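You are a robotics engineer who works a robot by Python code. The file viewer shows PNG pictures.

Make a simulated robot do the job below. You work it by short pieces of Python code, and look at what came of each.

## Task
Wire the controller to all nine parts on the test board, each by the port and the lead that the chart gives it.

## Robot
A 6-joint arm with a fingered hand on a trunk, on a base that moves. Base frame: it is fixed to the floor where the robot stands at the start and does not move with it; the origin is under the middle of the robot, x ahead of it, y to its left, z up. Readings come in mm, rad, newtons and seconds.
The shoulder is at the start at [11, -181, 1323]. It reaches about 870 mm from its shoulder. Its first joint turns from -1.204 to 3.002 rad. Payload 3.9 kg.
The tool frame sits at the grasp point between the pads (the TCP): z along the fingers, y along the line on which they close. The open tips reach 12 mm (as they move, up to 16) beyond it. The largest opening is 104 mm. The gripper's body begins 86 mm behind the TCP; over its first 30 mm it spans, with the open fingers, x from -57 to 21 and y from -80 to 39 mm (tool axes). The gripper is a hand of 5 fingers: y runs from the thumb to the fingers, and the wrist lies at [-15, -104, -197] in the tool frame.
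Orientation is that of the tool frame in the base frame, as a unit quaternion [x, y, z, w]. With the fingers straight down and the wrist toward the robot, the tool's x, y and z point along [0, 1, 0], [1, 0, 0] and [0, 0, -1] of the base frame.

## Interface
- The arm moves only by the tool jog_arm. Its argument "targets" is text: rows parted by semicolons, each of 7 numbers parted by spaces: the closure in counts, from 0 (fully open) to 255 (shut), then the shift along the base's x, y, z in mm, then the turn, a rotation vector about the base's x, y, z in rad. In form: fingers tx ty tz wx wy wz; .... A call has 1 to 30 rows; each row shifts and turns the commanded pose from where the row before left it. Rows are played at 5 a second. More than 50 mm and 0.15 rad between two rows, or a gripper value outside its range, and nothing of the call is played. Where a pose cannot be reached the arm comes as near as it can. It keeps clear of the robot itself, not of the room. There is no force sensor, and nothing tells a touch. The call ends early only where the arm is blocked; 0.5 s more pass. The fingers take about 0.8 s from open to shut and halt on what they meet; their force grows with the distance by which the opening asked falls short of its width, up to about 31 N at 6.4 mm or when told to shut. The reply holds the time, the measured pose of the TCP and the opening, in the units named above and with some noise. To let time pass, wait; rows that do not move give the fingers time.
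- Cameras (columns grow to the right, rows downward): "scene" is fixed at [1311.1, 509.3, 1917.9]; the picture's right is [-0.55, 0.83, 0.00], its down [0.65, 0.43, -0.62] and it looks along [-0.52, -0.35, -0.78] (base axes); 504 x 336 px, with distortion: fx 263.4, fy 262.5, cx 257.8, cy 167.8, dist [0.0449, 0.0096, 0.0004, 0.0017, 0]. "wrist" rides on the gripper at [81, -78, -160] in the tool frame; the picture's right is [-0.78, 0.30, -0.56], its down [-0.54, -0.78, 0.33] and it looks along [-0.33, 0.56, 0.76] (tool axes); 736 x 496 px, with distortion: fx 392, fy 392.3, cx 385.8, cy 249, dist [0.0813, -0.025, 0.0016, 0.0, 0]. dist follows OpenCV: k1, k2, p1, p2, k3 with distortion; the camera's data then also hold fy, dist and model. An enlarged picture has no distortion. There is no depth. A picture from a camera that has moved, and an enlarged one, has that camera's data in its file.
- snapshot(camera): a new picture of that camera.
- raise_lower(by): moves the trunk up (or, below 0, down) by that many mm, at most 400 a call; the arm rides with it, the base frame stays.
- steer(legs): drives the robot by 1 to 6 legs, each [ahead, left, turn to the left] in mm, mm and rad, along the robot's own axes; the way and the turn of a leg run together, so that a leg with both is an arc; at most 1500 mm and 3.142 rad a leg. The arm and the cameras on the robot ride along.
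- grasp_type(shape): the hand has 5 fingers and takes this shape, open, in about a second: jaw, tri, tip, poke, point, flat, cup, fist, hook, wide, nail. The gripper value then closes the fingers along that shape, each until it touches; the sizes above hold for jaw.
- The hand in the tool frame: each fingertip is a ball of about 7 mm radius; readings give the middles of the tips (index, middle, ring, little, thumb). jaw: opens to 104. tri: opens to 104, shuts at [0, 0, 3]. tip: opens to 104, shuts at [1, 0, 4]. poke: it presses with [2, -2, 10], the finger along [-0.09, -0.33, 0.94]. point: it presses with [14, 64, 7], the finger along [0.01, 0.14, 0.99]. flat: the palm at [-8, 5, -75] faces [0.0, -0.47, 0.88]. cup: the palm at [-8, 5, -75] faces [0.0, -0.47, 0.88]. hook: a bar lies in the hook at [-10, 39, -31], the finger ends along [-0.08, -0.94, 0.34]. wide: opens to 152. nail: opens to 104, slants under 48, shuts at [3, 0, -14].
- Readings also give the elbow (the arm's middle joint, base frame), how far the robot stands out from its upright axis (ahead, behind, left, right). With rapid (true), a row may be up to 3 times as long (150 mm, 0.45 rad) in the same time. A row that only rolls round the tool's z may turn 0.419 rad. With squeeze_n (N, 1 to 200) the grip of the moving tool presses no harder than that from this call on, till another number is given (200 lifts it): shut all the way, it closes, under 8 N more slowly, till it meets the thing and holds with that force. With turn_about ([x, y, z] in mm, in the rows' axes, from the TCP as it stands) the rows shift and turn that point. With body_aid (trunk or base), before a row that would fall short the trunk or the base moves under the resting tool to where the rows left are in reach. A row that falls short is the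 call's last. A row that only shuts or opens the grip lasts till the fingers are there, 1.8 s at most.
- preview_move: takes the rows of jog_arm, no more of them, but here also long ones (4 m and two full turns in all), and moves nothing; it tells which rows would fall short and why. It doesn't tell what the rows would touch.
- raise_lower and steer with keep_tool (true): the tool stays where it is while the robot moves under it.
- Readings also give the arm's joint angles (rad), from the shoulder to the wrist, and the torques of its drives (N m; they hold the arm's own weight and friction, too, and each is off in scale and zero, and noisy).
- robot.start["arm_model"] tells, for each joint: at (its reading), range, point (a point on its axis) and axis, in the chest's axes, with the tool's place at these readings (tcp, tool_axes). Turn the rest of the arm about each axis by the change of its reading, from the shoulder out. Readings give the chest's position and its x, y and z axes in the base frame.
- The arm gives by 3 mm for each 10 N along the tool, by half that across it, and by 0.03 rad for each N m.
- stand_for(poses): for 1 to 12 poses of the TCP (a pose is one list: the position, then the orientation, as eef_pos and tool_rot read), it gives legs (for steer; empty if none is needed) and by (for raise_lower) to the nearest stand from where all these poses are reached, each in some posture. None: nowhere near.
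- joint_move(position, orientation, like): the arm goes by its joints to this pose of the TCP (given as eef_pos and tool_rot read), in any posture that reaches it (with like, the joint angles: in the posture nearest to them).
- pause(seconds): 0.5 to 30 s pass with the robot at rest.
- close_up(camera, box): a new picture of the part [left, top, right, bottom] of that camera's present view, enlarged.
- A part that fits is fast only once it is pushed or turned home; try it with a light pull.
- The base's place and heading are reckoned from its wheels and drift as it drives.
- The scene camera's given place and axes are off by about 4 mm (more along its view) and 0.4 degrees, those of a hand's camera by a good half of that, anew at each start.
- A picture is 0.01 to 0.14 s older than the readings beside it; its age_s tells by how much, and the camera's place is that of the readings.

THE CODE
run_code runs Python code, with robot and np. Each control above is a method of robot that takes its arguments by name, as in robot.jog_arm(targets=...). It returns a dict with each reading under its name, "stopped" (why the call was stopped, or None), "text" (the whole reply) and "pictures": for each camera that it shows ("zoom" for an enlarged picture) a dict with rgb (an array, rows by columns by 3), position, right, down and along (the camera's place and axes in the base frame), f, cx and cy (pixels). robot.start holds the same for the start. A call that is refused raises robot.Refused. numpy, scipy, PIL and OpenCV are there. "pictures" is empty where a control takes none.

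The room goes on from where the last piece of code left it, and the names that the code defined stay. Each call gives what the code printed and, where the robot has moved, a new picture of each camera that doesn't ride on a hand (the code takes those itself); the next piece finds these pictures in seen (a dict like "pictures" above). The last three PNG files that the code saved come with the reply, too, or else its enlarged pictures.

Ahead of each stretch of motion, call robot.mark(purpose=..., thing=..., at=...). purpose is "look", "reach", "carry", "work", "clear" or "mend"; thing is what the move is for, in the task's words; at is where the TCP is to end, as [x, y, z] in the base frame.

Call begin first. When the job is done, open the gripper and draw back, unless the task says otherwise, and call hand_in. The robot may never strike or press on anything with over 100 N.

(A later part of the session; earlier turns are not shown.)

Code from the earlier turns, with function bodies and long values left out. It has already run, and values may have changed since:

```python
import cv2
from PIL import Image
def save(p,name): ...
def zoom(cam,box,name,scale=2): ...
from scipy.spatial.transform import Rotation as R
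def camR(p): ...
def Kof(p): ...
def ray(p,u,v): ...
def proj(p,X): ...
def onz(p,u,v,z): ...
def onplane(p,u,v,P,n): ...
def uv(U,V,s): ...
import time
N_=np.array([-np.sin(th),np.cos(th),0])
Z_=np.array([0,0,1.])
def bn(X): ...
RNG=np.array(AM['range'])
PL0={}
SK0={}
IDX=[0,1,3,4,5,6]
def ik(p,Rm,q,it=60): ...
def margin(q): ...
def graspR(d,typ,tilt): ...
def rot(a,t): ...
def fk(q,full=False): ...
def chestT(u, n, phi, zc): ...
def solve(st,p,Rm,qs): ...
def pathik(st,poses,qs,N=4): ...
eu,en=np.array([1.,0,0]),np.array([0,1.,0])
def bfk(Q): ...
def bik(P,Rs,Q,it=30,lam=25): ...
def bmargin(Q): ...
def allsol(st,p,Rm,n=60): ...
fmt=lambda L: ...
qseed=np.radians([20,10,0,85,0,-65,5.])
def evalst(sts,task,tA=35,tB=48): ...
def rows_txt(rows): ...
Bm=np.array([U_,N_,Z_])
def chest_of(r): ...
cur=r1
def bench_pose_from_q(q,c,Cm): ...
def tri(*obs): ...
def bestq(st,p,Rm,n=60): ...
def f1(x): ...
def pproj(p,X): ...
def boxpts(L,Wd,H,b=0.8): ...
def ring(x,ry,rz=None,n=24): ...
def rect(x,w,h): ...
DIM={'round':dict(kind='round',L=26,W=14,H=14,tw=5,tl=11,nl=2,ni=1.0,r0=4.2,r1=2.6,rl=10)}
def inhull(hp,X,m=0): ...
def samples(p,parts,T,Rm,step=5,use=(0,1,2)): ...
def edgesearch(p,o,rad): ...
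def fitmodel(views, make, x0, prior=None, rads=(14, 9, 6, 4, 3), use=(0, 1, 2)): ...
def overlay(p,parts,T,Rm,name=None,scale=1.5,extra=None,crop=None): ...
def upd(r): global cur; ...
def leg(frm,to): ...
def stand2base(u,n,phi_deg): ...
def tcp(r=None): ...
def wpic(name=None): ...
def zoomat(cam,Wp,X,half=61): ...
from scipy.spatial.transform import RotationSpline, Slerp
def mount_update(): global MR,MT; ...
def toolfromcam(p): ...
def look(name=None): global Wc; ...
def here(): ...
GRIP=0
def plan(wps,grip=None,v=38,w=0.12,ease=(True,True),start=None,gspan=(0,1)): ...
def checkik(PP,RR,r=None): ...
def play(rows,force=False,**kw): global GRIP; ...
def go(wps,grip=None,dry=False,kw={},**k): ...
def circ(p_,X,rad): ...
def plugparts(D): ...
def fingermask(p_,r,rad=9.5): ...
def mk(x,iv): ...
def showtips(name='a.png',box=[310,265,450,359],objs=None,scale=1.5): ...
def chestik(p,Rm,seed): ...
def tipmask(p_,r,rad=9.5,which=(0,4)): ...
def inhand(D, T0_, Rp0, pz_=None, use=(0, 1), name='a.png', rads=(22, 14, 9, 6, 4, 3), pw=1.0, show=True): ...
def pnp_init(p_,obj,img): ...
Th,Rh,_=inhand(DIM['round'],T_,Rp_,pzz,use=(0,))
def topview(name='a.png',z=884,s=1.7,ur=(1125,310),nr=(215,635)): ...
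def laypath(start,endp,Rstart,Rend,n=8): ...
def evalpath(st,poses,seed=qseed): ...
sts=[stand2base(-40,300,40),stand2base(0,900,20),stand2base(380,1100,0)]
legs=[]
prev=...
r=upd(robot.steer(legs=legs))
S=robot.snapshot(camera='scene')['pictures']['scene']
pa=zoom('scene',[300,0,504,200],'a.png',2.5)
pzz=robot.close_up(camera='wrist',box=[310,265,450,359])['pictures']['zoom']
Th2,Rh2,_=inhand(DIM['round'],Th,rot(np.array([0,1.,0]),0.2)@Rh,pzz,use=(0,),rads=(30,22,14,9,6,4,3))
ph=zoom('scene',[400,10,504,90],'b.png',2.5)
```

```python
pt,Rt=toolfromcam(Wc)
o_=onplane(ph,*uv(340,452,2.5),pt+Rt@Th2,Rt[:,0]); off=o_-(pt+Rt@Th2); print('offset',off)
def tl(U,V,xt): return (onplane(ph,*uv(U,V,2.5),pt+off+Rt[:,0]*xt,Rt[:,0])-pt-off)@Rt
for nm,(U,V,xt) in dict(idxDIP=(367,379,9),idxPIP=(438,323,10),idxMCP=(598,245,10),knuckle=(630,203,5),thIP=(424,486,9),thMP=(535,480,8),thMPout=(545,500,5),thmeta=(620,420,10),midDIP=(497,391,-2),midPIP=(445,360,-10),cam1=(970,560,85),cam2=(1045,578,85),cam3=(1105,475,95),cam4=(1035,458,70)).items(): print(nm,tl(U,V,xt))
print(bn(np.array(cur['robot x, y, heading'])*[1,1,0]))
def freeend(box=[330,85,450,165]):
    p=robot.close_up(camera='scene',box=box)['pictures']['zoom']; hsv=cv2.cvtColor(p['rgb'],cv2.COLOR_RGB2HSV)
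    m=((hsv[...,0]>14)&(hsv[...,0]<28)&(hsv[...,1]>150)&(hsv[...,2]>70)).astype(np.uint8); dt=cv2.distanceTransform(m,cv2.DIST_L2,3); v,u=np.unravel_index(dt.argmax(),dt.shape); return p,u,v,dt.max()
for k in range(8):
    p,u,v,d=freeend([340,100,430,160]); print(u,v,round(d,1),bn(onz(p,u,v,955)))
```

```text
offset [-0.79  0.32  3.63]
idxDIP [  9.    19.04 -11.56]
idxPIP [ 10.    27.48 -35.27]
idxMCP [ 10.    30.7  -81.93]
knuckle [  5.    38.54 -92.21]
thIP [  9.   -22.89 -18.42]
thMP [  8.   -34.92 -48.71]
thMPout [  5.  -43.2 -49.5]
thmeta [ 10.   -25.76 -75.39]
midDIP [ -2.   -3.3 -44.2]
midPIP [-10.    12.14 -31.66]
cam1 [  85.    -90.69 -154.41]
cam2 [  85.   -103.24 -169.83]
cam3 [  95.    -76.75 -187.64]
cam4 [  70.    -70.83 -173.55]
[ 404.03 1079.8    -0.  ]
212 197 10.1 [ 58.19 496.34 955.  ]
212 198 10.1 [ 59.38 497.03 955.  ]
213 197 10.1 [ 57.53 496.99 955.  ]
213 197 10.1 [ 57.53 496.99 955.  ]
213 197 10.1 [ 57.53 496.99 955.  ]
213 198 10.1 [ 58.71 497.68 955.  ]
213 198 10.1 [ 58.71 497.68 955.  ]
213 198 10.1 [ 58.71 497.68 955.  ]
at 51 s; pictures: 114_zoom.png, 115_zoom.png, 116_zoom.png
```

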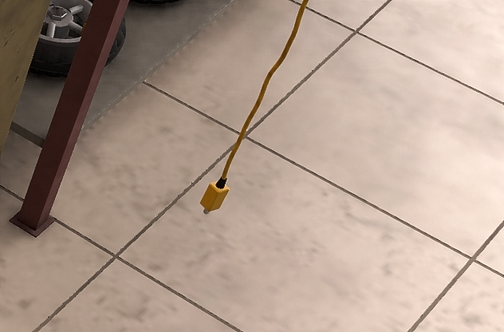

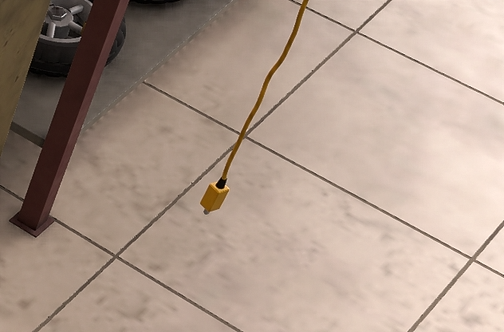

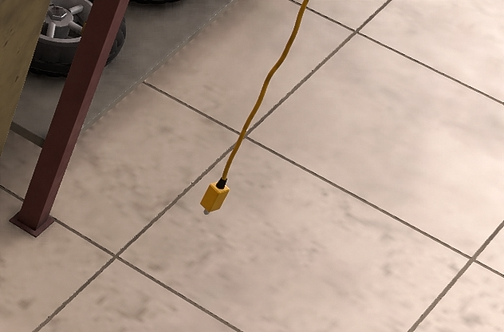

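```python
def base2stand(r=None):
    x_,y_,h=(r or cur)['robot x, y, heading']; b=bn([x_,y_,0]); return (b[0],b[1],h+np.radians(102),(r or cur)['chest position'][2])
st0=base2stand(); print(st0)
p0,R0_=here(); Rb0=Bm@R0_; pb0=Bm@p0
Rmid=rot(Z_,np.radians(-10))@rot(eu,-np.radians(25))@graspR(eu,'A',0); Rend=graspR(eu,'A',-10)
st1=(727,1075,st0[2],1322)
o=evalpath(st1,laypath(pb0+[323,-5,0],(600,510,1170),Rb0,Rmid,4),np.array(cur['joint angles'])); print([f1(x) for x in o])
for st2 in [(980,1020,0,1322),(1020,1020,0,1322)]:
    q=o[-1][0]
    for s in (0.33,0.66,1):
        x=evalpath(np.array(st1)*(1-s)+np.array(st2)*s,[(np.array((600,510,1170.)),Rmid)],q)[0]; q=x[0]; print('  ',f1(x))
    print([f1(x) for x in evalpath(st2,laypath((600,510,1170),(875,493,892),Rmid,Rend,4),q)])
Image.new('RGB',(8,8)).save('a.png')
```

```text
(np.float64(404.0263223617138), np.float64(1079.7979722331713), np.float64(-0.024764162965783765), 1322.5)
[([48, 36, 118, 43, -72, 24], 0.45, 66), ([45, 18, 123, 24, -86, 18], 0.37, 65), ([42, -2, 122, 2, -91, 6], 0.36, 70), ([37, -20, 118, -19, -86, -4], 0.05, 78), ([31, -33, 110, -37, -75, -5], -0.18, 81)]
   ([31, -15, 119, -21, -86, -2], 0.14, 79)
   ([26, 10, 125, 0, -90, 11], 0.34, 64)
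   ([13, 47, 126, 23, -74, 35], 0.31, 38)
[([13, 47, 126, 23, -74, 35], 0.31, 38), ([17, 17, 123, 5, -85, 12], 0.36, 65), ([16, -4, 115, -11, -82, -1], 0.33, 83), ([15, -17, 103, -24, -74, -5], 0.1, 92), ([15, -25, 87, -34, -65, -1], -0.03, 89)]
   ([31, -11, 119, -18, -87, -1], 0.2, 78)
   ([25, 19, 124, 7, -88, 16], 0.34, 61)
   ([3, 67, 122, 29, -58, 48], 0.38, 16)
[([3, 67, 122, 29, -58, 48], 0.38, 16), ([14, 29, 122, 14, -80, 19], 0.39, 59), ([16, 6, 116, -3, -82, 3], 0.49, 81), ([15, -9, 105, -16, -76, -4], 0.24, 93), ([15, -19, 89, -27, -68, -3], 0.07, 93)]
at 54 s; pictures: a.png
```

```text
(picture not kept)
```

```python
def b2w(p,Rm=None): return (Bm.T@np.array(p,float),Bm.T@Rm) if Rm is not None else Bm.T@np.array(p,float)
def drive(u,n,phi=0,**kw):
    r=upd(robot.steer(legs=[leg(cur['robot x, y, heading'],stand2base(u,n,phi))],**kw)); print('stand',np.round(base2stand(),3),'hand',bn(r['eef_pos'])); return r
robot.mark(purpose='carry',thing='yellow lead',at=b2w([875,493,892]).tolist())
drive(730,1080,-1)
time.sleep(1.5)
p,u,v,d=freeend([310,130,400,200]); print('free',bn(onz(p,u,v,957)),d); save(p,'a.png')
```

```text
stand [ 718.04 1090.11   -0.01 1322.5 ] hand [ 421.96  517.34 1404.7 ]
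free [412.71 492.49 957.  ] 9.5851
at 58 s; pictures: scene, a.png
```

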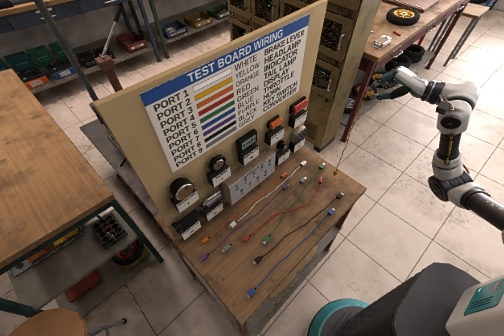

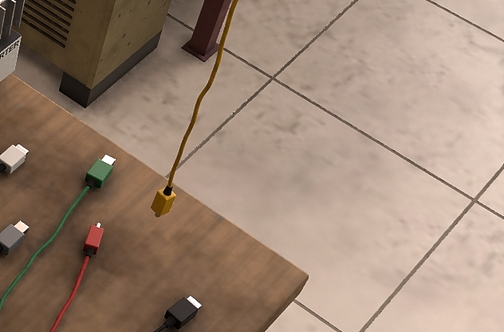

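```python
p0,R0_=here(); Rb0=Bm@R0_
Rmid=rot(Z_,np.radians(-5))@rot(eu,-np.radians(20))@graspR(eu,'A',-5)
sl=Slerp([0,1],R.from_matrix([Rb0,Rmid]))
wps=[b2w((420,528,1350),sl(0.15).as_matrix()),b2w((500,524,1250),sl(0.5).as_matrix()),b2w((535,518,1140),Rmid)]
go(wps,dry=True)
go(wps,v=30)
pa=zoom('scene',[260,110,410,230],'a.png',2)
```

```text
10 rows margin 0.09 sv 59 step 0.23 qend [32, -18, 110, -24, -84, -6]
would fall short: row 9, 10 (row 9: the arm would meet the robot's body; short by 23.0 mm and 0.07 rad; the last pose is in reach with the trunk moved by -100.0 mm; with body_aid the robot looks for a place from which the rows are in reach)
Traceback (most recent call last):
  File "code43", line 7, in <module>
    go(wps,v=30)
    ~~^^^^^^^^^^
  File "code28", line 54, in go
    r=play(rows,**kw); p,Rm=here()
  File "code28", line 46, in play
    if 'would fall short' in t: raise RuntimeError(t)
                                ^^^^^^^^^^^^^^^^^^^^^
RuntimeError: would fall short: row 11, 12 (row 11: the arm would meet the robot's body; short by 24.0 mm and 0.07 rad; the last pose is in reach with the trunk moved by -100.0 mm; with body_aid the robot looks for a place from which the rows are in reach)
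fingertips at the last pose, as now bent (base frame): [[628.0, 388.0, 1139.0], [633.0, 421.0, 1195.0], [620.0, 429.0, 1203.0], [610.0, 436.0, 1207.0], [633.0, 410.0, 1134.0]]
at 62 s; pictures: scene
```

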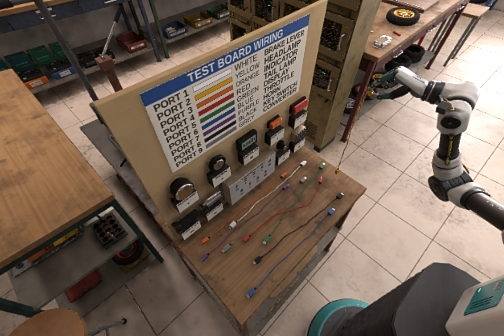

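```python
wps=[b2w((418,528,1350),sl(0.15).as_matrix()),b2w((475,524,1260),sl(0.5).as_matrix()),b2w((490,518,1120),Rmid)]
go(wps,v=30)
pa=zoom('scene',[260,110,410,230],'a.png',2)
```

```text
rows 12 err [0.83 0.97 2.  ] [ 0.46 -0.19  2.89] gap 9.0 q [30, -8, 112, -15, -84, -3]
at 68 s; pictures: scene, a.png
```

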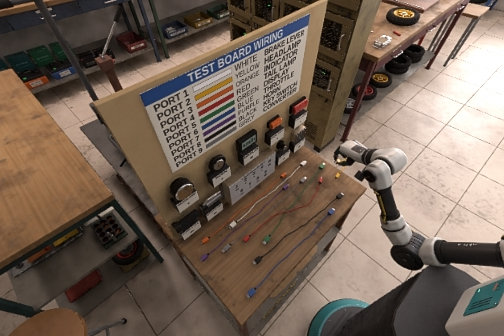

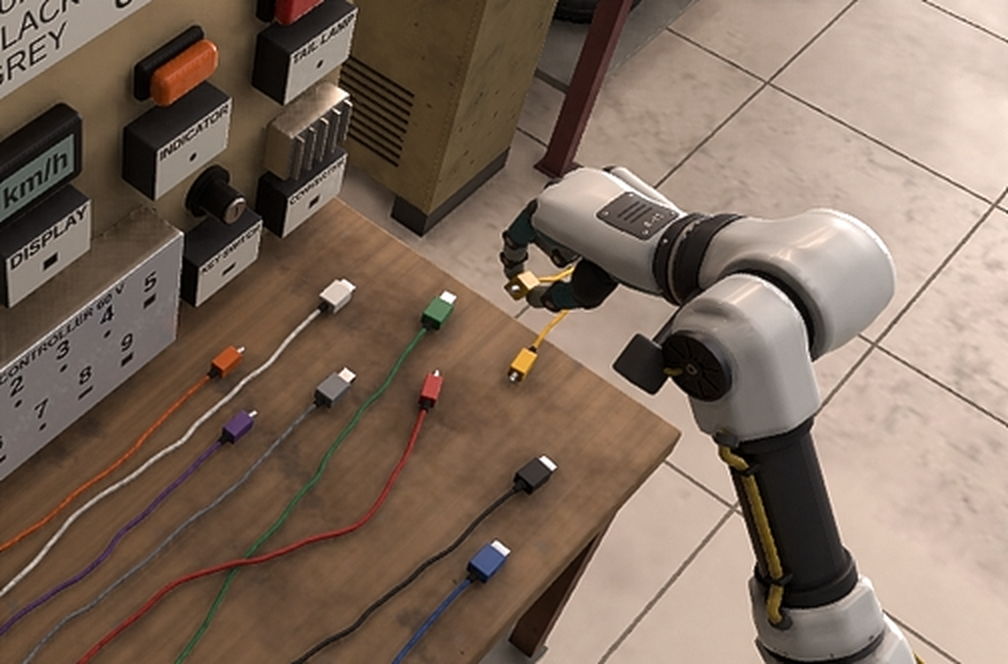

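```python
drive(1060,1075,-0.5)
pa=zoom('scene',[200,110,410,300],'a.png',2.5)
look('b.png');
```

```text
stand [1061.79 1066.36   -0.02 1322.1 ] hand [ 820.12  505.05 1120.  ]
at 71 s; pictures: scene, a.png, b.png
```

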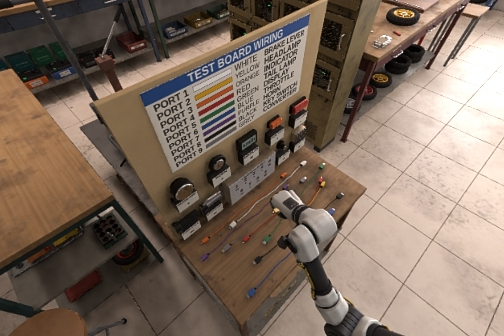

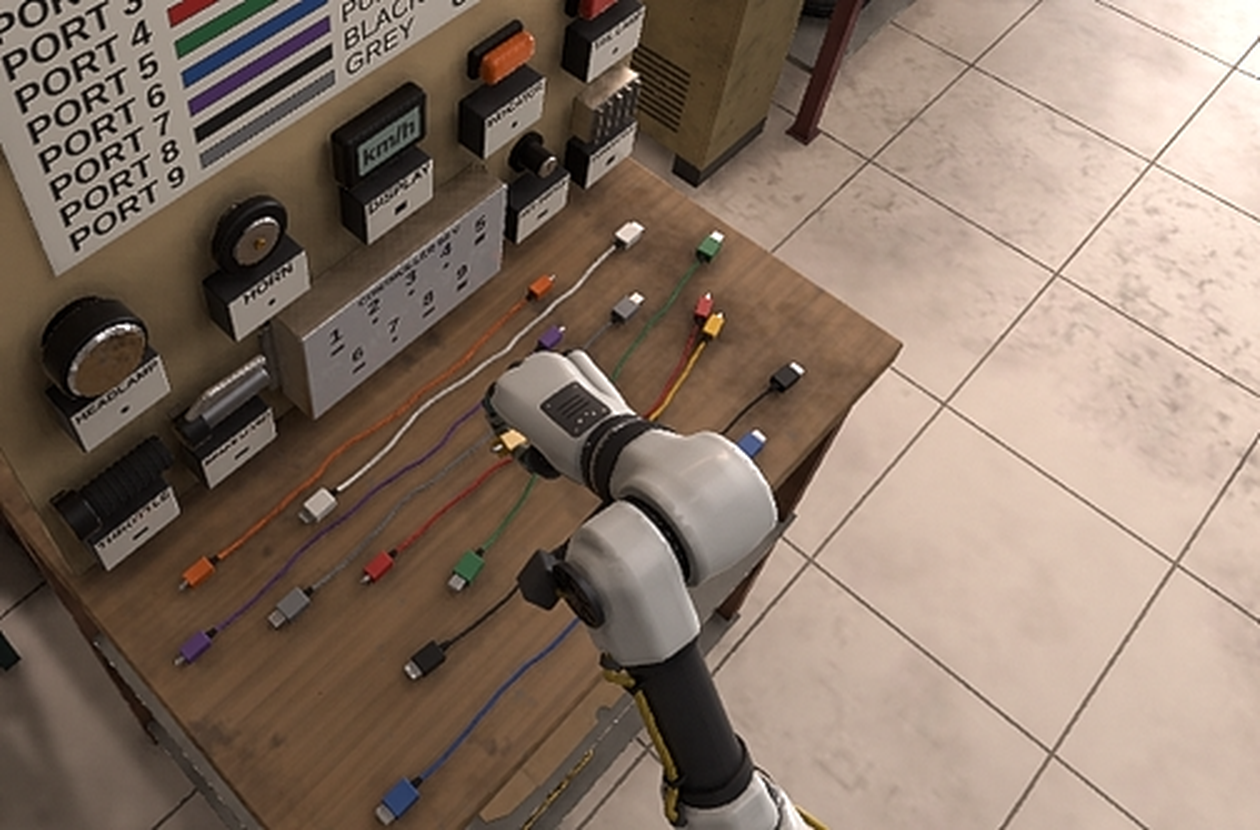

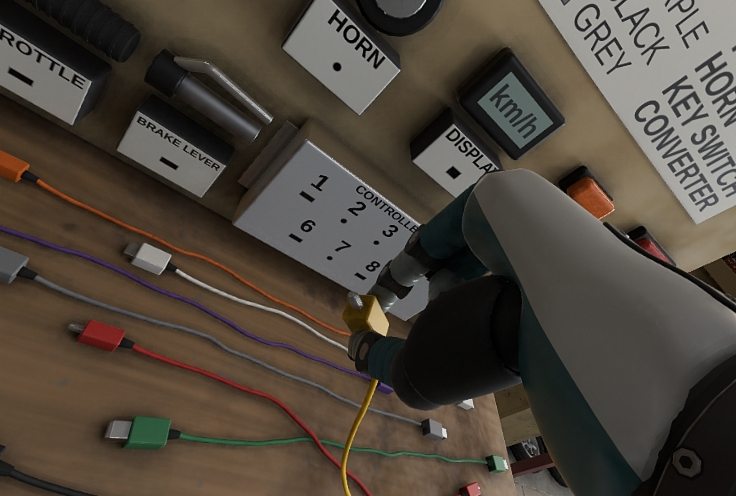

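```python
VIEWS=[]
def grab(boxes,cam='wrist'):
    return [robot.close_up(camera=cam,box=[int(b_) for b_ in b])['pictures']['zoom'] for b in boxes]
bx=lambda u,v,h=62:[max(0,u-h),max(0,v-h*0.674),max(0,u-h)+2*h,max(0,v-h*0.674)+2*h*0.674]
VA=grab([bx(50,75,75),bx(170,155,66),bx(338,60,84),bx(455,160),bx(310,200),bx(370,205),bx(335,250),bx(290,185,110)])
WA=Wc; rA=cur
SZ=grab([[170,195,254,251],[165,165,249,221],[205,148,289,204],[225,120,309,176],[255,100,339,156],[220,170,304,226]],'scene')
for k,px in [('throttle',(20,76)),('brake',(169,163)),('horn',(337,67)),('display',(454,174)),('1',(306,197)),('6',(296,238)),('3',(376,243)),('8',(361,276))]:
    nn=255 if k.isdigit() else 242
    print(k,bn(onplane(WA,*px,N_*nn,N_)),SK0[k])
print('green',bn(onz(WA,149,432,890)),'red',bn(onz(WA,101,336,890)),'white',bn(onz(WA,152,260,890)))
Image.fromarray(np.vstack([np.hstack([VA[i]['rgb'][:494] for i in j]) for j in ((0,1),(2,5))])).save('a.png')
```

```text
throttle [1071.37  242.    909.42] [1042.4   250.    916.41]
brake [941.61 242.   911.78] [922.98 250.   921.52]
horn [ 873.38  242.   1114.29] [ 859.38  250.   1106.49]
display [ 707.64  242.   1115.11] [ 703.75  250.   1107.03]
1 [814.15 255.   984.68] [798. 255. 972.]
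6 [786.81 255.   925.11] [773. 255. 914.]
3 [708.73 255.   986.85] [698. 255. 972.]
8 [682.51 255.   927.71] [673. 255. 914.]
green [846.36 491.41 890.  ] red [907.81 434.73 890.  ] white [905.96 349.38 890.  ]
at 71 s; pictures: a.png
```

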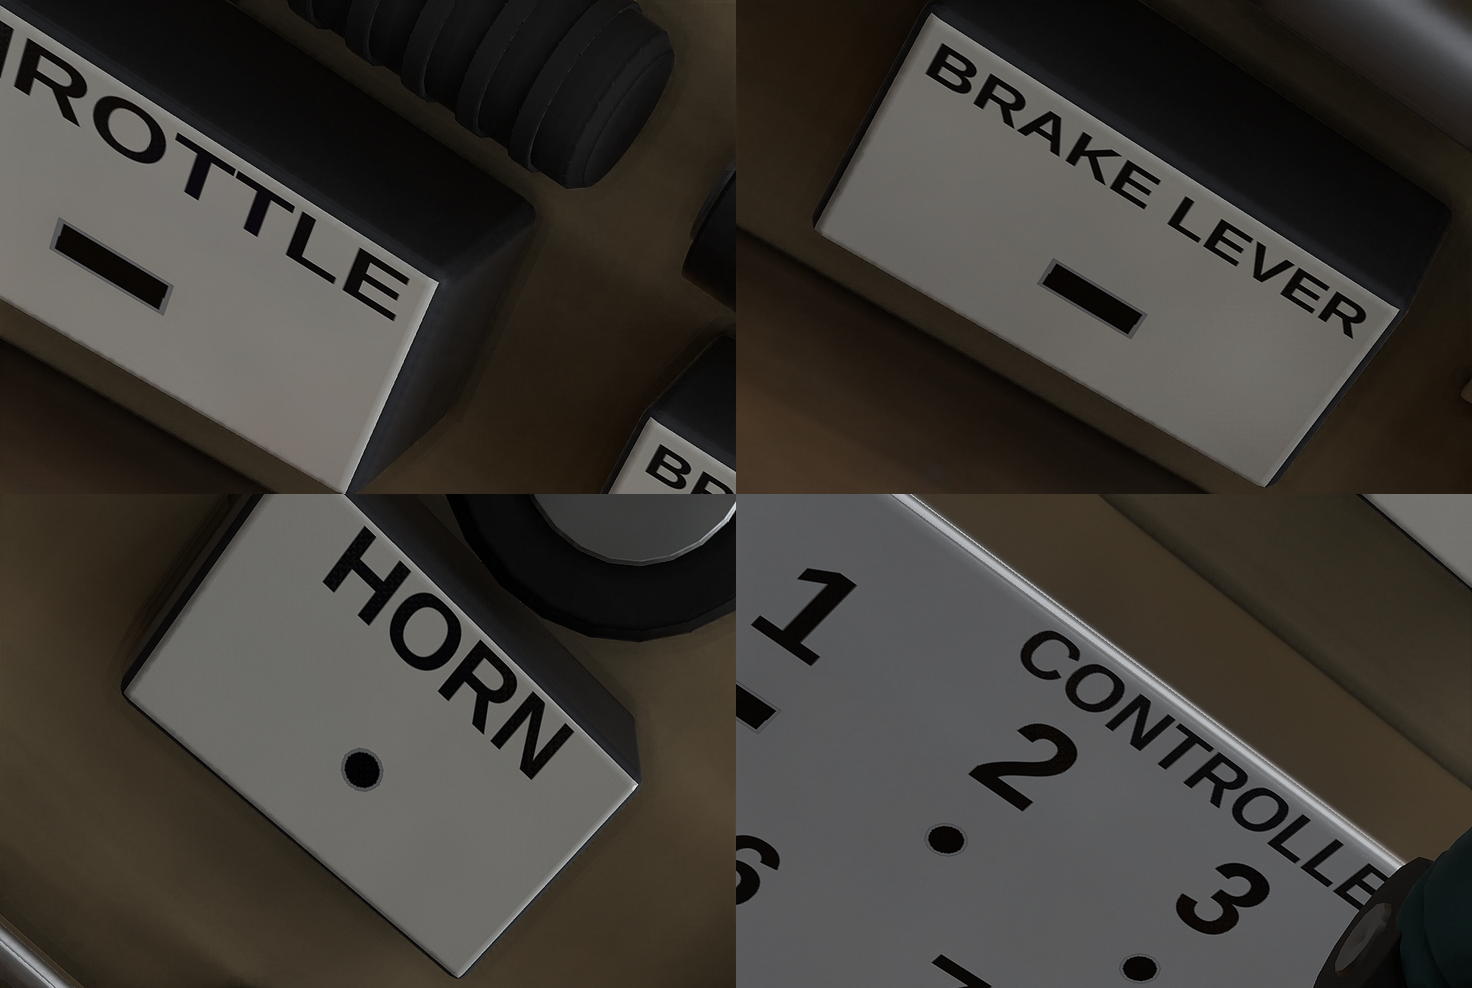

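```python
pzz=robot.close_up(camera='wrist',box=[310,265,450,359])['pictures']['zoom']
Th3,Rh3,_=inhand(DIM['round'],Th2,rot(np.array([0,1.,0]),0.38)@Rh2,pzz,use=(0,),rads=(30,22,14,9,6,4,3),name='b.png'); print(Rh3[:,0],cur['fingertips'])
Rend=graspR(eu,'A',-22)
tg=np.array([886,510,891.5])-Rend@np.array([1.5,-2,3.5])
Rm_=Bm@here()[1]; sl=Slerp([0,1],R.from_matrix([Rm_,Rend]))
wps=[b2w((880,512,1020),sl(0.55).as_matrix()),b2w(tg+[0,0,25],Rend)]
go(wps,dry=True)
```

```text
in hand [ 4.25 -1.12  3.86] rot [-167.71   -3.01   54.88] rms 0.45 n 89 tips in plug [ -0.96 -11.11   1.74] [-2.81 12.36  1.95]
[ 0.81  0.05 -0.59] [[2.3, 10.0, 3.8], [-7.9, -3.1, -58.6], [-24.8, -4.1, -64.9], [-36.8, -5.6, -70.2], [1.0, -13.5, 3.1]]
8 rows margin 0.05 sv 87 step 0.11 qend [23, -19, 80, -38, -66, -3]
would fall short: row 2, 3, 4, 5, 6, 7, 8 (row 2: the arm would meet the robot's body; short by 11.0 mm and 0.017 rad; another posture of the arm reaches the last pose; with body_aid the robot looks for a place from which the rows are in reach)
at 71 s; pictures: scene, b.png
```

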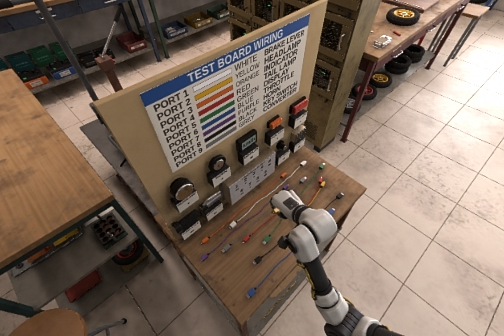

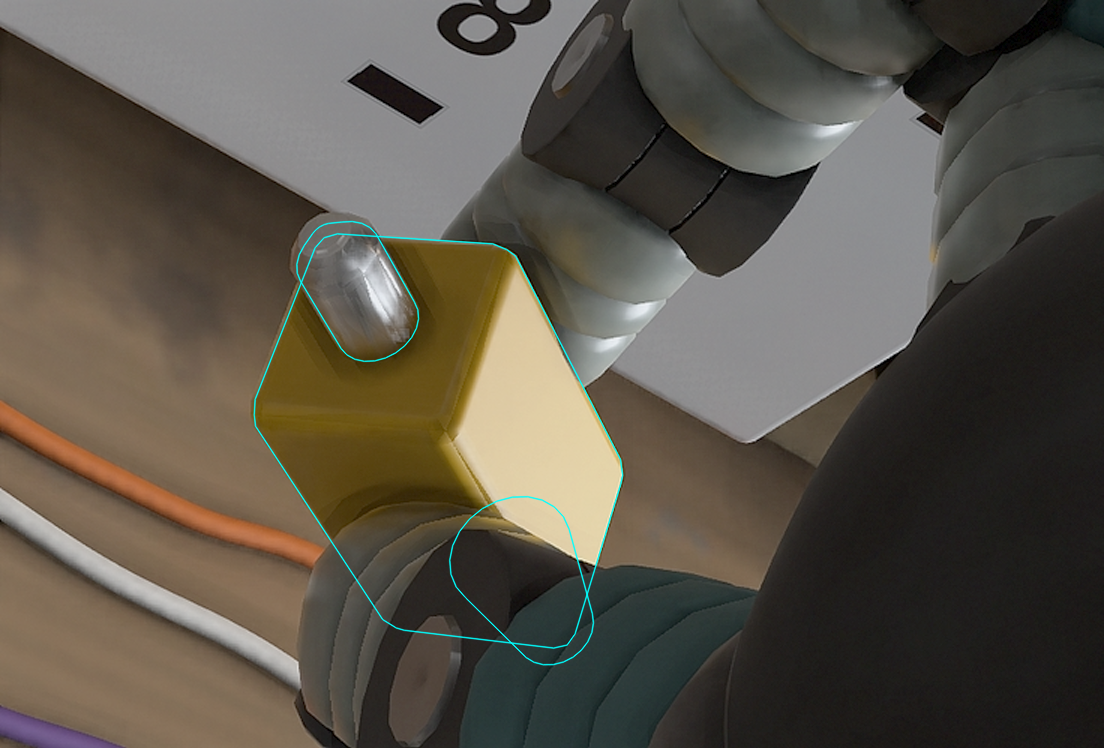

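```python
def preview_q(qs):
    c,Cm=chest_of(cur); p0,R0_=fk(np.array(cur['joint angles'])); rows=[]
    for q in qs:
        p,Rm=fk(q); rows.append([GRIP,*(Cm@(p-p0)),*(Cm@R.from_matrix(Rm@R0_.T).as_rotvec())]); p0,R0_=p,Rm
    return robot.preview_move(targets=rows_txt(rows))['text'].split('\n')[0]
import re
def Qd(*a): q=np.zeros(7); q[IDX]=np.radians(a); return q
for j1 in (-10,5,15,25,35,50):
    out=[]
    for j4 in (55,80,105):
        j2s=np.arange(25,-23,-2.); qs=[Qd(j1,j2,j4,-10,-75,0) for j2 in j2s]
        qn=np.array(cur['joint angles']); t=preview_q([(qn+qs[0])/2]+qs); m=re.search(r'row (\d+)',t)
        out.append((j2s[max(0,int(m.group(1))-2)],re.search(r': (the[^;]*)',t[18:]).group(1)[:40]) if m else None)
    print(j1,out)
Image.new('RGB',(8,8)).save('a.png')
```

```text
-10 [(np.float64(1.0), "the arm would meet the robot's body"), (np.float64(-1.0), "the arm would meet the robot's body"), (np.float64(-1.0), "the arm would meet the robot's body")]
5 [(np.float64(-5.0), "the arm would meet the robot's body"), (np.float64(-5.0), "the arm would meet the robot's body"), (np.float64(-5.0), "the arm would meet the robot's body")]
15 [(np.float64(-11.0), "the arm would meet the robot's body"), (np.float64(-11.0), "the arm would meet the robot's body"), (np.float64(-11.0), "the arm would meet the robot's body")]
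25 [(np.float64(-13.0), "the arm would meet the robot's body"), (np.float64(-13.0), "the arm would meet the robot's body"), (np.float64(-13.0), "the arm would meet the robot's body")]
35 [(np.float64(-15.0), "the arm would meet the robot's body"), (np.float64(-15.0), "the arm would meet the robot's body"), (np.float64(-17.0), "the arm would meet the robot's body")]
50 [(np.float64(-19.0), "the arm would meet the robot's body"), (np.float64(-19.0), "the arm would meet the robot's body"), (np.float64(-21.0), "the arm would meet the robot's body")]
at 71 s; pictures: scene, a.png
```

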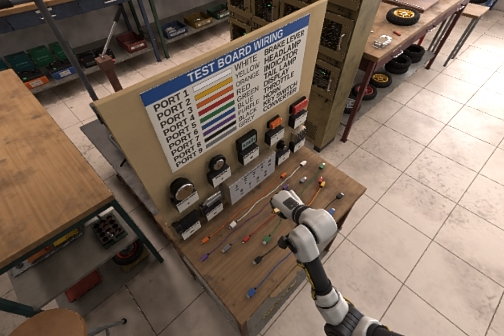

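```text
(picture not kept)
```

```python
def bmargin(Q):
    m=np.minimum(Q[:,IDX]-RNG[IDX,0],RNG[IDX,1]-Q[:,IDX]).min(1)
    return np.minimum(m,Q[:,1]-np.radians(np.interp(np.degrees(Q[:,0]),[-10,5,15,25,35,50],[3,-3,-9,-11,-13,-17]))+0.03)
PL0['yellow']=[np.array([878,494,890.]),np.array([455,472,890.])]
TASK=[('orange',0,'3'),('orange',1,'indicator'),('white',1,'1'),('white',0,'brake'),('purple',0,'horn'),('purple',1,'7'),('grey',0,'9'),('grey',1,'converter'),('black',0,'8'),('black',1,'key'),('blue',0,'6'),('blue',1,'throttle'),('yellow',0,'headlamp'),('yellow',1,'2'),('red',0,'4'),('red',1,'tail'),('green',0,'5'),('green',1,'display')]
us=np.arange(650,1451,50)
for phi,zc,nn in ((0,1300,930),(0.15,1290,930)):
    sts=[(u,nn,phi,zc) for u in us]; print('phi',phi,'zc',zc); print(' '*17,' '.join('%4d'%u for u in us))
    for t in TASK:
        M,SV=evalst(sts,t,40,50); print('%-17s'%(t[0]+str(t[1])+t[2]),' '.join(('%4d'%min(m*300,s_) if m>0 else '   .') for m,s_ in zip(M,SV)))
Image.new('RGB',(8,8)).save('a.png')
```

```text
phi 0 zc 1300
                   650  700  750  800  850  900  950 1000 1050 1100 1150 1200 1250 1300 1350 1400 1450
orange03             .    .    .    .    .    .    .    .   21   61   78   72   63   38    .    .    .
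orange1indicator     .    .    .    1   35   61   58   35    .    .    .    .    .    .    .    .    .
white11              .    .    .    .   12   56   49   35    .    .    .    .    .    .    .    .    .
white0brake          .    .    .    .    .    .    .    .    .    .   16   45   36    .    .    .    .
purple0horn          .    .    .    .    .    .    .    .    .    .   21   77   84   78   70   59   40
purple17             .    .    .    .    .    0   47   69   56   32    .    .    .    .    .    .    .
grey09               .    .    .    .    .    .    .    .   35   66   53   14    .    .    .    .    .
grey1converter       .    .    .    .    .    .    .    .    .    .    .    .    .    .    .    .    .
black08              .    .    .    .    .    .    .    .   43   72   66   53   14    .    .    .    .
black1key            .    .    .    .   31    .    .    .    .    .    .    .    .    .    .    .    .
blue06               .    .    .    .    .    .    .    .    .    .   50   66   55   24    .    .    .
blue1throttle        .    .    .    .    .    .    .    .    .   18   38   22    .    .    .    1    .
yellow0headlamp      .    .    .    .    .    .    .    .    .    .    .    .   25   28    .    .    .
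yellow12             .    .    .    .    .   60   79   76   70   58   41    .    .    .    .    .    .
red04                .    .    .    .    .    .    .   40   85   82   75   67   38    .    .    .    .
red1tail             .    .    .   20   30    .    .    .    .    .    .    .    .    .    .    .    .
green05              .    .    .    .    .    .   34   77   75   67   55   38    .    .    .    .    .
green1display        .    .    .   46   73   70   65   56   41    .    .    .    .    .    .    .    .
phi 0.15 zc 1290
                   650  700  750  800  850  900  950 1000 1050 1100 1150 1200 1250 1300 1350 1400 1450
orange03             .    .    .    .    .    .    .   25   70   85   81   75   69   59   28    .    .
orange1indicator     .    .   10   45   66   59   47   34   14    .    .    .    .    .    .    .    .
white11              .    .    .   16   66   72   66   57   41    .    .    .    .    .    .    .    .
white0brake          .    .    .    .    .    .    .    .    .   24   55   61   50   28    .    .    .
purple0horn          .    .    .    .    .    .    .    .    .   25   78   70   62   48   19    .    .
purple17             .    .    .    .    .   42   75   68   60   51   25    .    .    .    .    .    .
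grey09               .    .    .    .    .    .    .   28   73   82   74   56    8    .    .    .    .
grey1converter       .    .   10   14    .    .    .    .    .    .    .    .    .    .    .    .    .
black08              .    .    .    .    .    .    .   27   64   47    .    .    .    .    .    .    .
black1key            .    .    .   23    6    .    .    .    .    .    .    .    .    .    .    .    .
blue06               .    .    .    .    .    .    .    .    .   24   48    .    .    .    .    .    .
blue1throttle        .    .    .    .    .    .    .    .    4    .    .    .    .    .    .    .    .
yellow0headlamp      .    .    .    .    .    .    .    .    .    .    .    .    .    .    .    .    .
yellow12             .    .    .    .   53   65   46   14    .    .    .    .    .    .    .    .    .
red04                .    .    .    .    .    .   32   77   70   58   34    .    .    .    .    .    .
red1tail             .    .   15    .    .    .    .    .    .    .    .    .    .    .    .    .    .
green05              .    .    .    .    .   20   66   56   25    .    .    .    .    .    .    .    .
green1display        .    .   47   68   56   38    .    .    .    .    .    .    .    .    .    .    .
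at 71 s; pictures: a.png
```

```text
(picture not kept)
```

```python
Rend=graspR(eu,'A',3)
tg=np.array([886,511,892.0])-Rend@np.array([1.5,-2,3.5])
Rm_=Bm@here()[1]; sl=Slerp([0,1],R.from_matrix([Rm_,Rend]))
wps=[b2w((845,512,1020),sl(0.7).as_matrix()),b2w(tg+[-3,0,28],Rend)]
go(wps,dry=True)
robot.mark(purpose='carry',thing='yellow lead',at=b2w(tg).tolist())
go(wps,v=32)
look('b.png'); pa=zoom('scene',[230,160,380,280],'a.png',2.5)
```

```text
8 rows margin 0.09 sv 87 step 0.07 qend [23, -7, 90, -4, -76, 0]
every row is in reach
rows 9 err [ 0.1  -0.51  0.1 ] [ 2.65  0.72 -5.34] gap 9.0 q [23, -8, 90, -5, -76, 1]
at 74 s; pictures: scene, b.png, a.png
```

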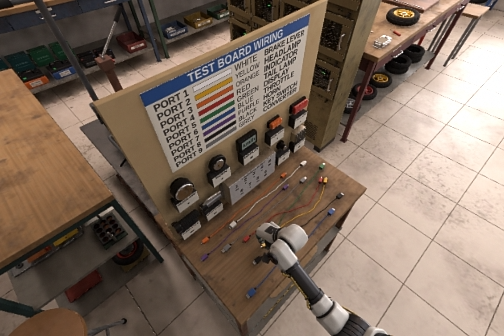

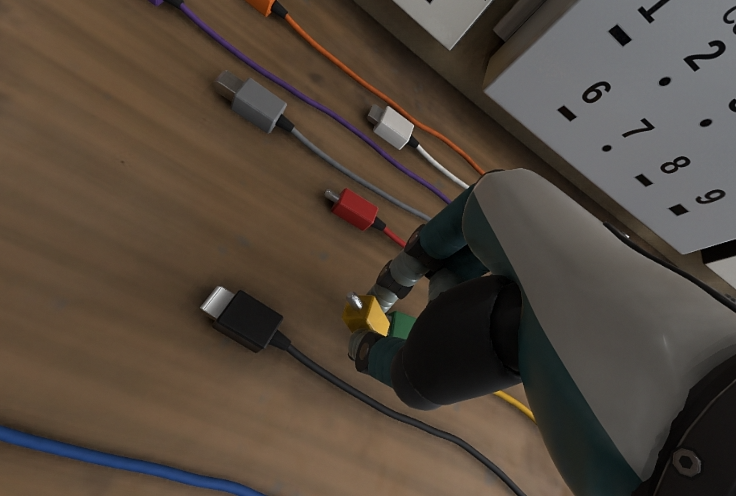

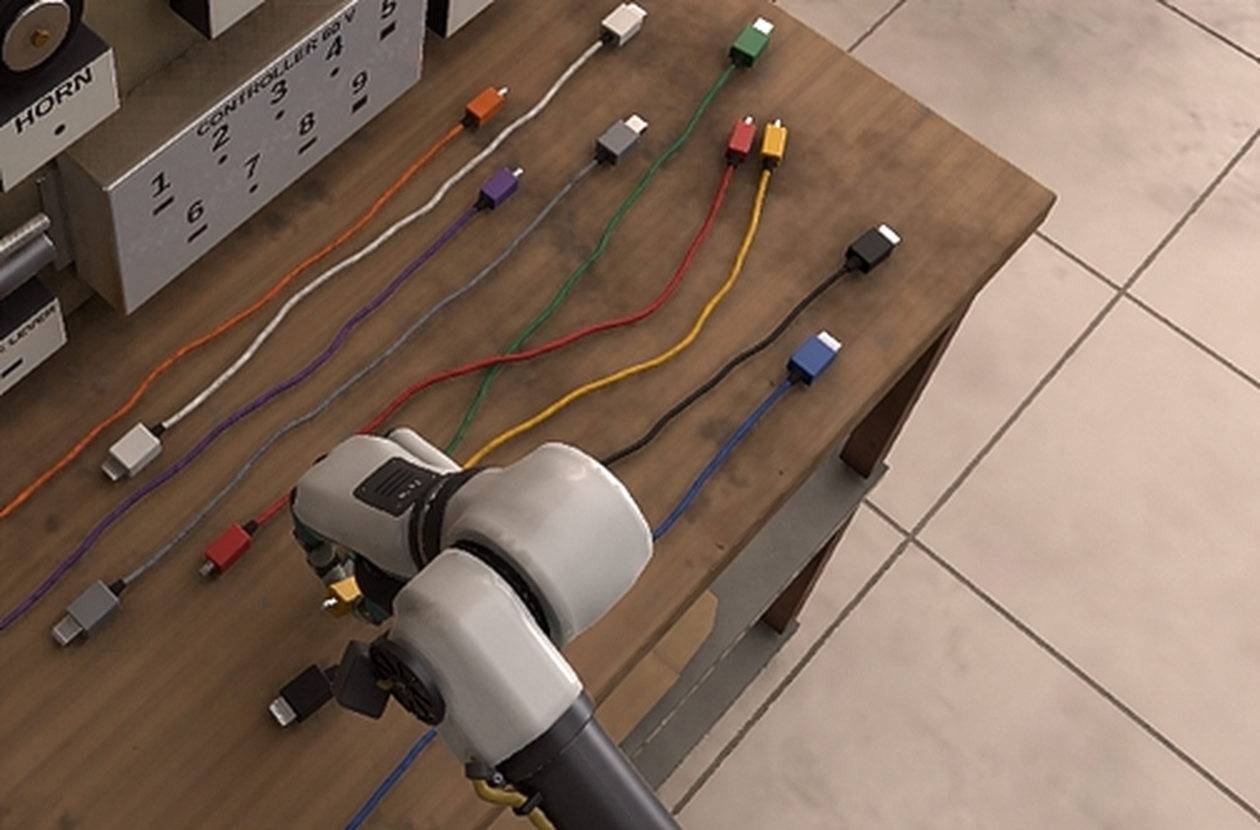

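```python
WB=Wc; rB=cur
VB=grab([bx(243,316),bx(255,100),bx(392,124),bx(352,207),bx(610,90,70),bx(670,100,66),bx(660,175,70),bx(640,40,70),bx(600,110,135)])
for k,px in [('black',(248,320)),('grey',(260,105)),('white',(393,128)),('red',(355,210))]: print(k,bn(onz(WB,*px,889)))
Image.fromarray(np.vstack([np.hstack([VB[i]['rgb'][:494] for i in j]) for j in ((0,1),(2,6))])).save('a.png')
go([b2w(tg,Rend)],v=14)
robot.mark(purpose='clear',thing='yellow lead',at=b2w(tg+[0,0,70]).tolist())
r=play([[195,0,0,0,0,0,0]]); print(r['fingertips'],r['finger_gap'])
look('b.png');
```

```text
black [932.43 525.61 889.  ]
grey [988.32 405.06 889.  ]
white [907.07 346.71 889.  ]
red [907.26 432.54 889.  ]
rows 4 err [0.06 0.63 1.26] [0.99 1.35 2.91] gap 9.1 q [22, -8, 86, -5, -71, 0]
[[-1.0, 19.7, 4.0], [-7.4, -4.2, -47.9], [-25.3, -8.3, -56.6], [-37.4, -6.9, -62.8], [0.6, -20.4, 3.1]] 25.9
at 76 s; pictures: scene, a.png, b.png
```

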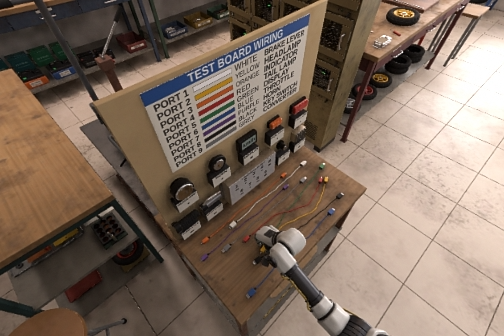

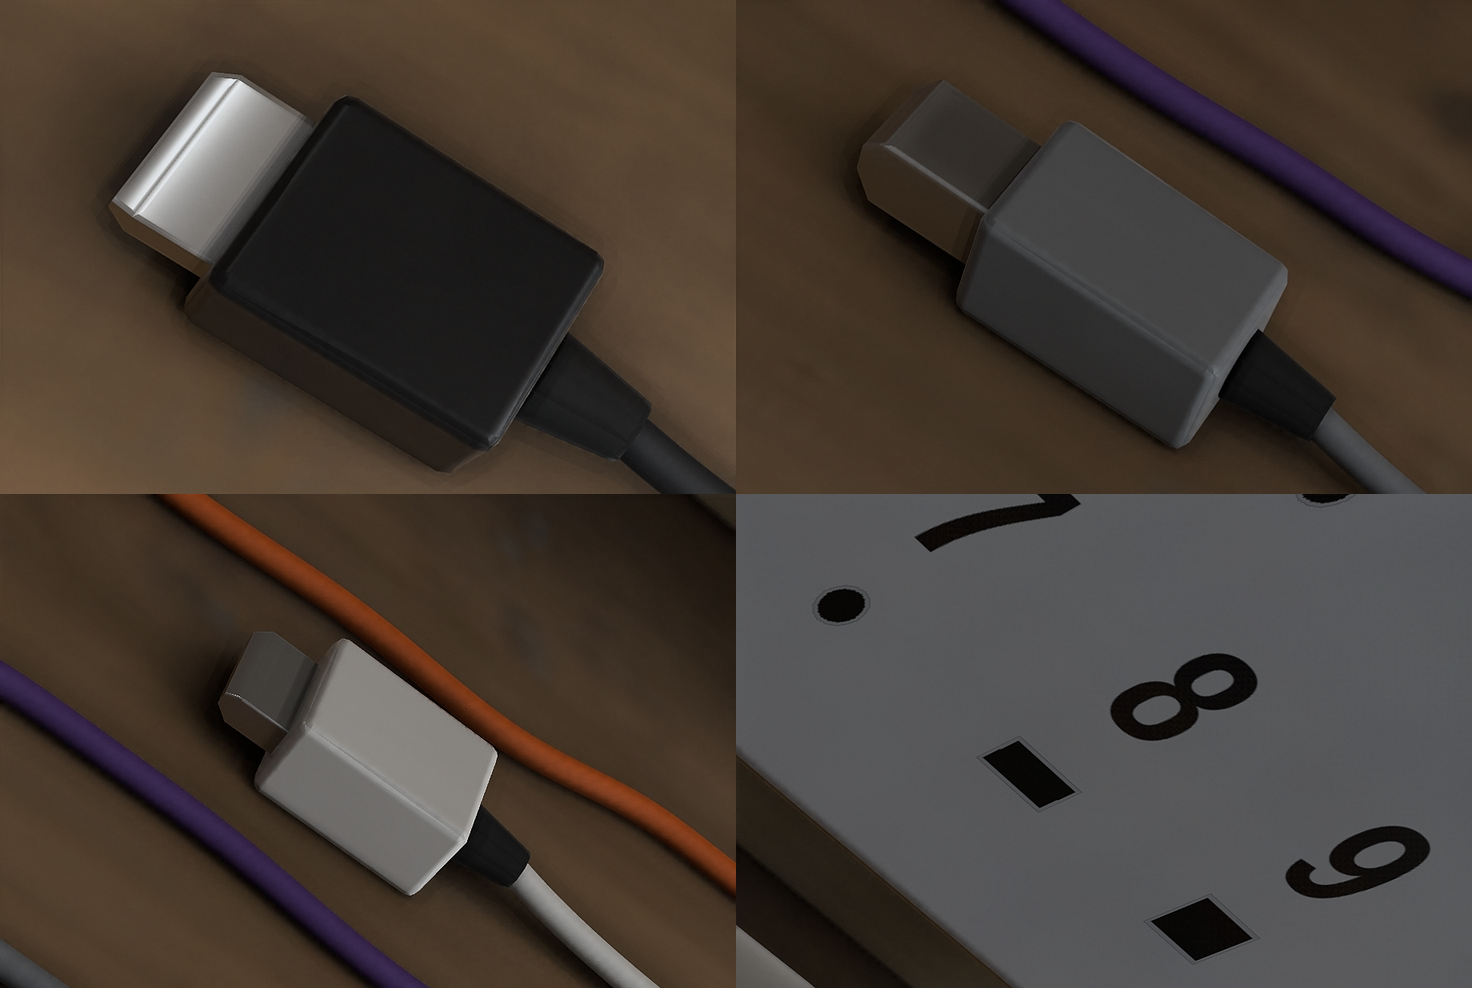

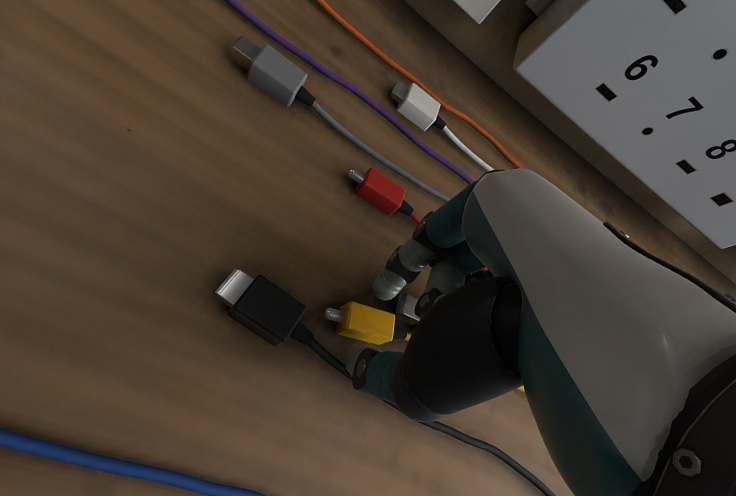

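```python
WC_=Wc; rC=cur
VC=grab([bx(265,305),bx(272,72),bx(418,106),bx(378,190),bx(360,322),bx(630,70,70),bx(670,130,66),bx(670,180,66)])
DIM['flat']=dict(DIM['round'],kind='rect',W=20,H=14,tw=14,th=4.5,tl=10,nl=2,ni=1.2)
DIM['thick']=dict(DIM['round'],kind='rect',W=19,H=15,tw=11.5,th=8,tl=13,nl=2,ni=1.2)
def fitdims(kind,views,Xs,keys,yaws,use=(0,1,2),rads=(25,16,10,6,4,3)):
    D0=DIM[kind]; nk=len(keys)
    def mk(x,iv): return plugparts(dict(D0,**dict(zip(keys,x[:nk])))),x[nk+4*iv:nk+4*iv+3],rot(Z_,x[nk+4*iv+3])
    x0=np.r_[[D0[k] for k in keys],np.concatenate([np.r_[X,y] for X,y in zip(Xs,yaws)])]
    x,e,n=fitmodel(views,mk,x0,lambda x:np.r_[(x[:nk]-x0[:nk])*0.3,(x[nk:]-x0[nk:])*0.1],use=use,rads=rads)
    print(kind,dict(zip(keys,x[:nk].round(2).tolist())),round(e,2),n)
    for iv in range(len(views)): print('   ',bn(x[nk+4*iv:nk+4*iv+3]),np.degrees(x[nk+4*iv+3])+12)
    return dict(zip(keys,x[:nk].tolist())),[overlay(v,*mk(x,i),scale=0.66) for i,v in enumerate(views)]
y0=np.radians(-12)
dF,im1=fitdims('flat',[VB[0],VC[0],VB[2],VC[2]],[onz(VB[0],400,285,889),onz(WC_,272,310,889),onz(VB[2],375,270,889),onz(WC_,421,108,889)],['W','H','b','tw','th','tl','nl','ni','rl','r0','r1'],[y0-0.1,y0-0.1,y0,y0])
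dT,im2=fitdims('thick',[VB[1],VC[1]],[onz(VB[1],385,285,889),onz(WC_,277,77,889)],['W','H','b','tw','th','tl','nl','ni'],[y0,y0])
dR,im3=fitdims('round',[VB[3],VC[3]],[onz(WB,355,210,889),onz(WC_,381,191,889)],['W','H','b'],[y0,y0],use=(0,2))
Image.fromarray(np.vstack([np.hstack([i[:326] for i in (im1[0],im1[1],im1[2])]),np.hstack([i[:326] for i in (im2[0],im2[1],im3[1])])])).save('a.png')
```

```text
flat {'W': 18.83, 'H': 14.12, 'b': 1.5, 'tw': 13.98, 'th': 4.57, 'tl': 8.97, 'nl': 1.98, 'ni': 0.8, 'rl': 9.96, 'r0': 4.2, 'r1': 2.75} 0.35 987
    [931.75 526.06 888.56] -5.249974755874984
    [932.53 526.46 888.58] -7.429996309999524
    [906.47 345.31 888.08] 1.9167206492483775
    [906.75 345.46 888.38] 1.8494943145656322
thick {'W': 19.14, 'H': 13.85, 'b': 1.48, 'tw': 12.35, 'th': 7.39, 'tl': 11.13, 'nl': 1.9, 'ni': 0.01} 0.18 540
    [988.54 405.42 888.05] 1.0033763212560718
    [988.92 405.39 888.31] 1.0336461815024123
round {'W': 13.68, 'H': 13.74, 'b': 1.34} 0.25 343
    [907.37 431.98 888.31] 2.238417283753911
    [907.76 431.98 888.53] 2.227870734996083
at 76 s; pictures: a.png
```

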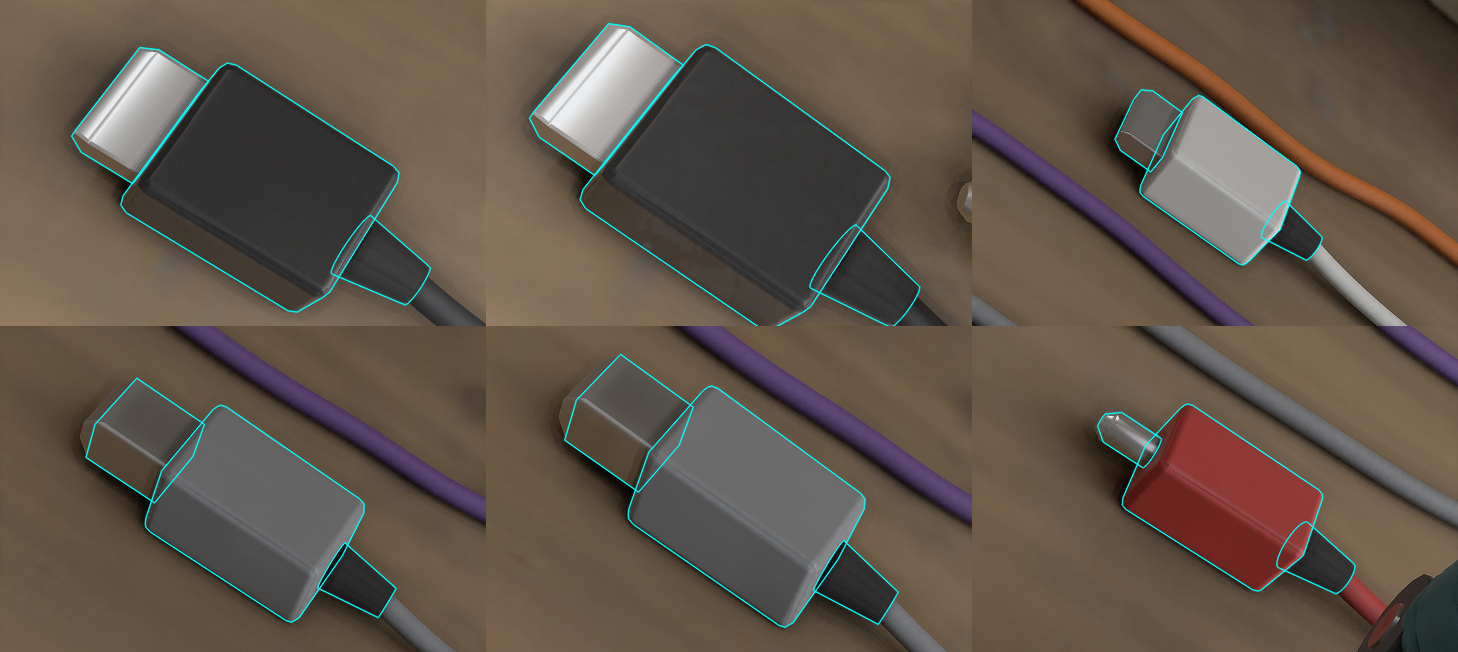

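```python
DIM['round'].update(W=13.9,H=13.9,b=1.5,tw=5.3,tl=9.0,nl=1.9,ni=1.3,rl=10,r0=4.2,r1=2.75)
DIM['flat']=dict(DIM['round'],kind='rect',W=18.9,H=14.0,tw=14.0,th=4.55,tl=9.0,nl=2.0,ni=0.85)
DIM['thick']=dict(DIM['flat'],tw=12.3,th=7.4,tl=13.0,nl=2.0,ni=1.1)
# a picture with its camera put into the board frame by (Rw,tw): X_board=Rw@X+tw
def inboard(p,Rw,tw):
    M=camR(p)@Rw.T; q=dict(p); q.update(position=Rw@p['position']+tw,right=M[0],down=M[1],along=M[2]); return q
def rectify(p,n,ur,zr,s=6):
    uu,zz=np.meshgrid(np.arange(ur[1],ur[0],-1/s),np.arange(zr[1],zr[0],-1/s)); X=np.c_[uu.ravel(),np.full(uu.size,n),zz.ravel()]
    c_=(X-p['position'])@camR(p).T; ok=c_[:,2]>20; q=np.c_[c_[:,0]/c_[:,2]*p['f']+p['cx'],c_[:,1]/c_[:,2]*p['f']+p['cy']]
    H_,W_=p['rgb'].shape[:2]; ok&=(q[:,0]>1)&(q[:,0]<W_-2)&(q[:,1]>1)&(q[:,1]<H_-2)
    if ok.sum()<50: return None,None
    q[~ok]=-10
    return cv2.remap(p['rgb'],q[:,0].reshape(uu.shape).astype(np.float32),q[:,1].reshape(uu.shape).astype(np.float32),cv2.INTER_CUBIC),ok.reshape(uu.shape)
Rw0=Bm.copy(); tw0=np.array([-9,-16,0.])
def mosaic(views,n,ur,zr,s):
    out=None
    for p in views:
        im,ok=rectify(p,n,ur,zr,s)
        if im is None: continue
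        if out is None: out=np.zeros_like(im)
        out[ok]=im[ok]
    return (255*(out/255.)**0.7).astype(np.uint8)
ms=[mosaic([inboard(p,Rw0,tw0) for p in VA[::-1]],255,(330,1110),(880,1170),1.8),mosaic([inboard(p,Bm,np.zeros(3)) for p in SZ],255,(330,1110),(880,1170),1.8)]
Image.fromarray(np.vstack(ms)).save('a.png')
obsA={'1':(306,197),'6':(296,238),'7':(330,258),'8':(361,276),'2':(344,221),'3':(376,243)}
obsB={'1':(620,35),'6':(567,113),'7':(606,148),'8':(644,181),'2':(665,81),'3':(705,122)}
for k in obsA: X,e=tri((WA,*obsA[k]),(WB,*obsB[k])); print(k,bn(X),e)
```

```text
1 [ 826.37  292.86 1010.91] [0.23, 0.23]
6 [800.46 288.53 954.05] [0.52, 0.52]
7 [751.65 285.68 952.68] [0.57, 0.57]
8 [702.59 284.61 952.79] [0.05, 0.05]
2 [ 776.58  288.05 1009.86] [0.52, 0.52]
3 [ 729.17  287.21 1009.46] [0.86, 0.86]
at 76 s; pictures: a.png
```

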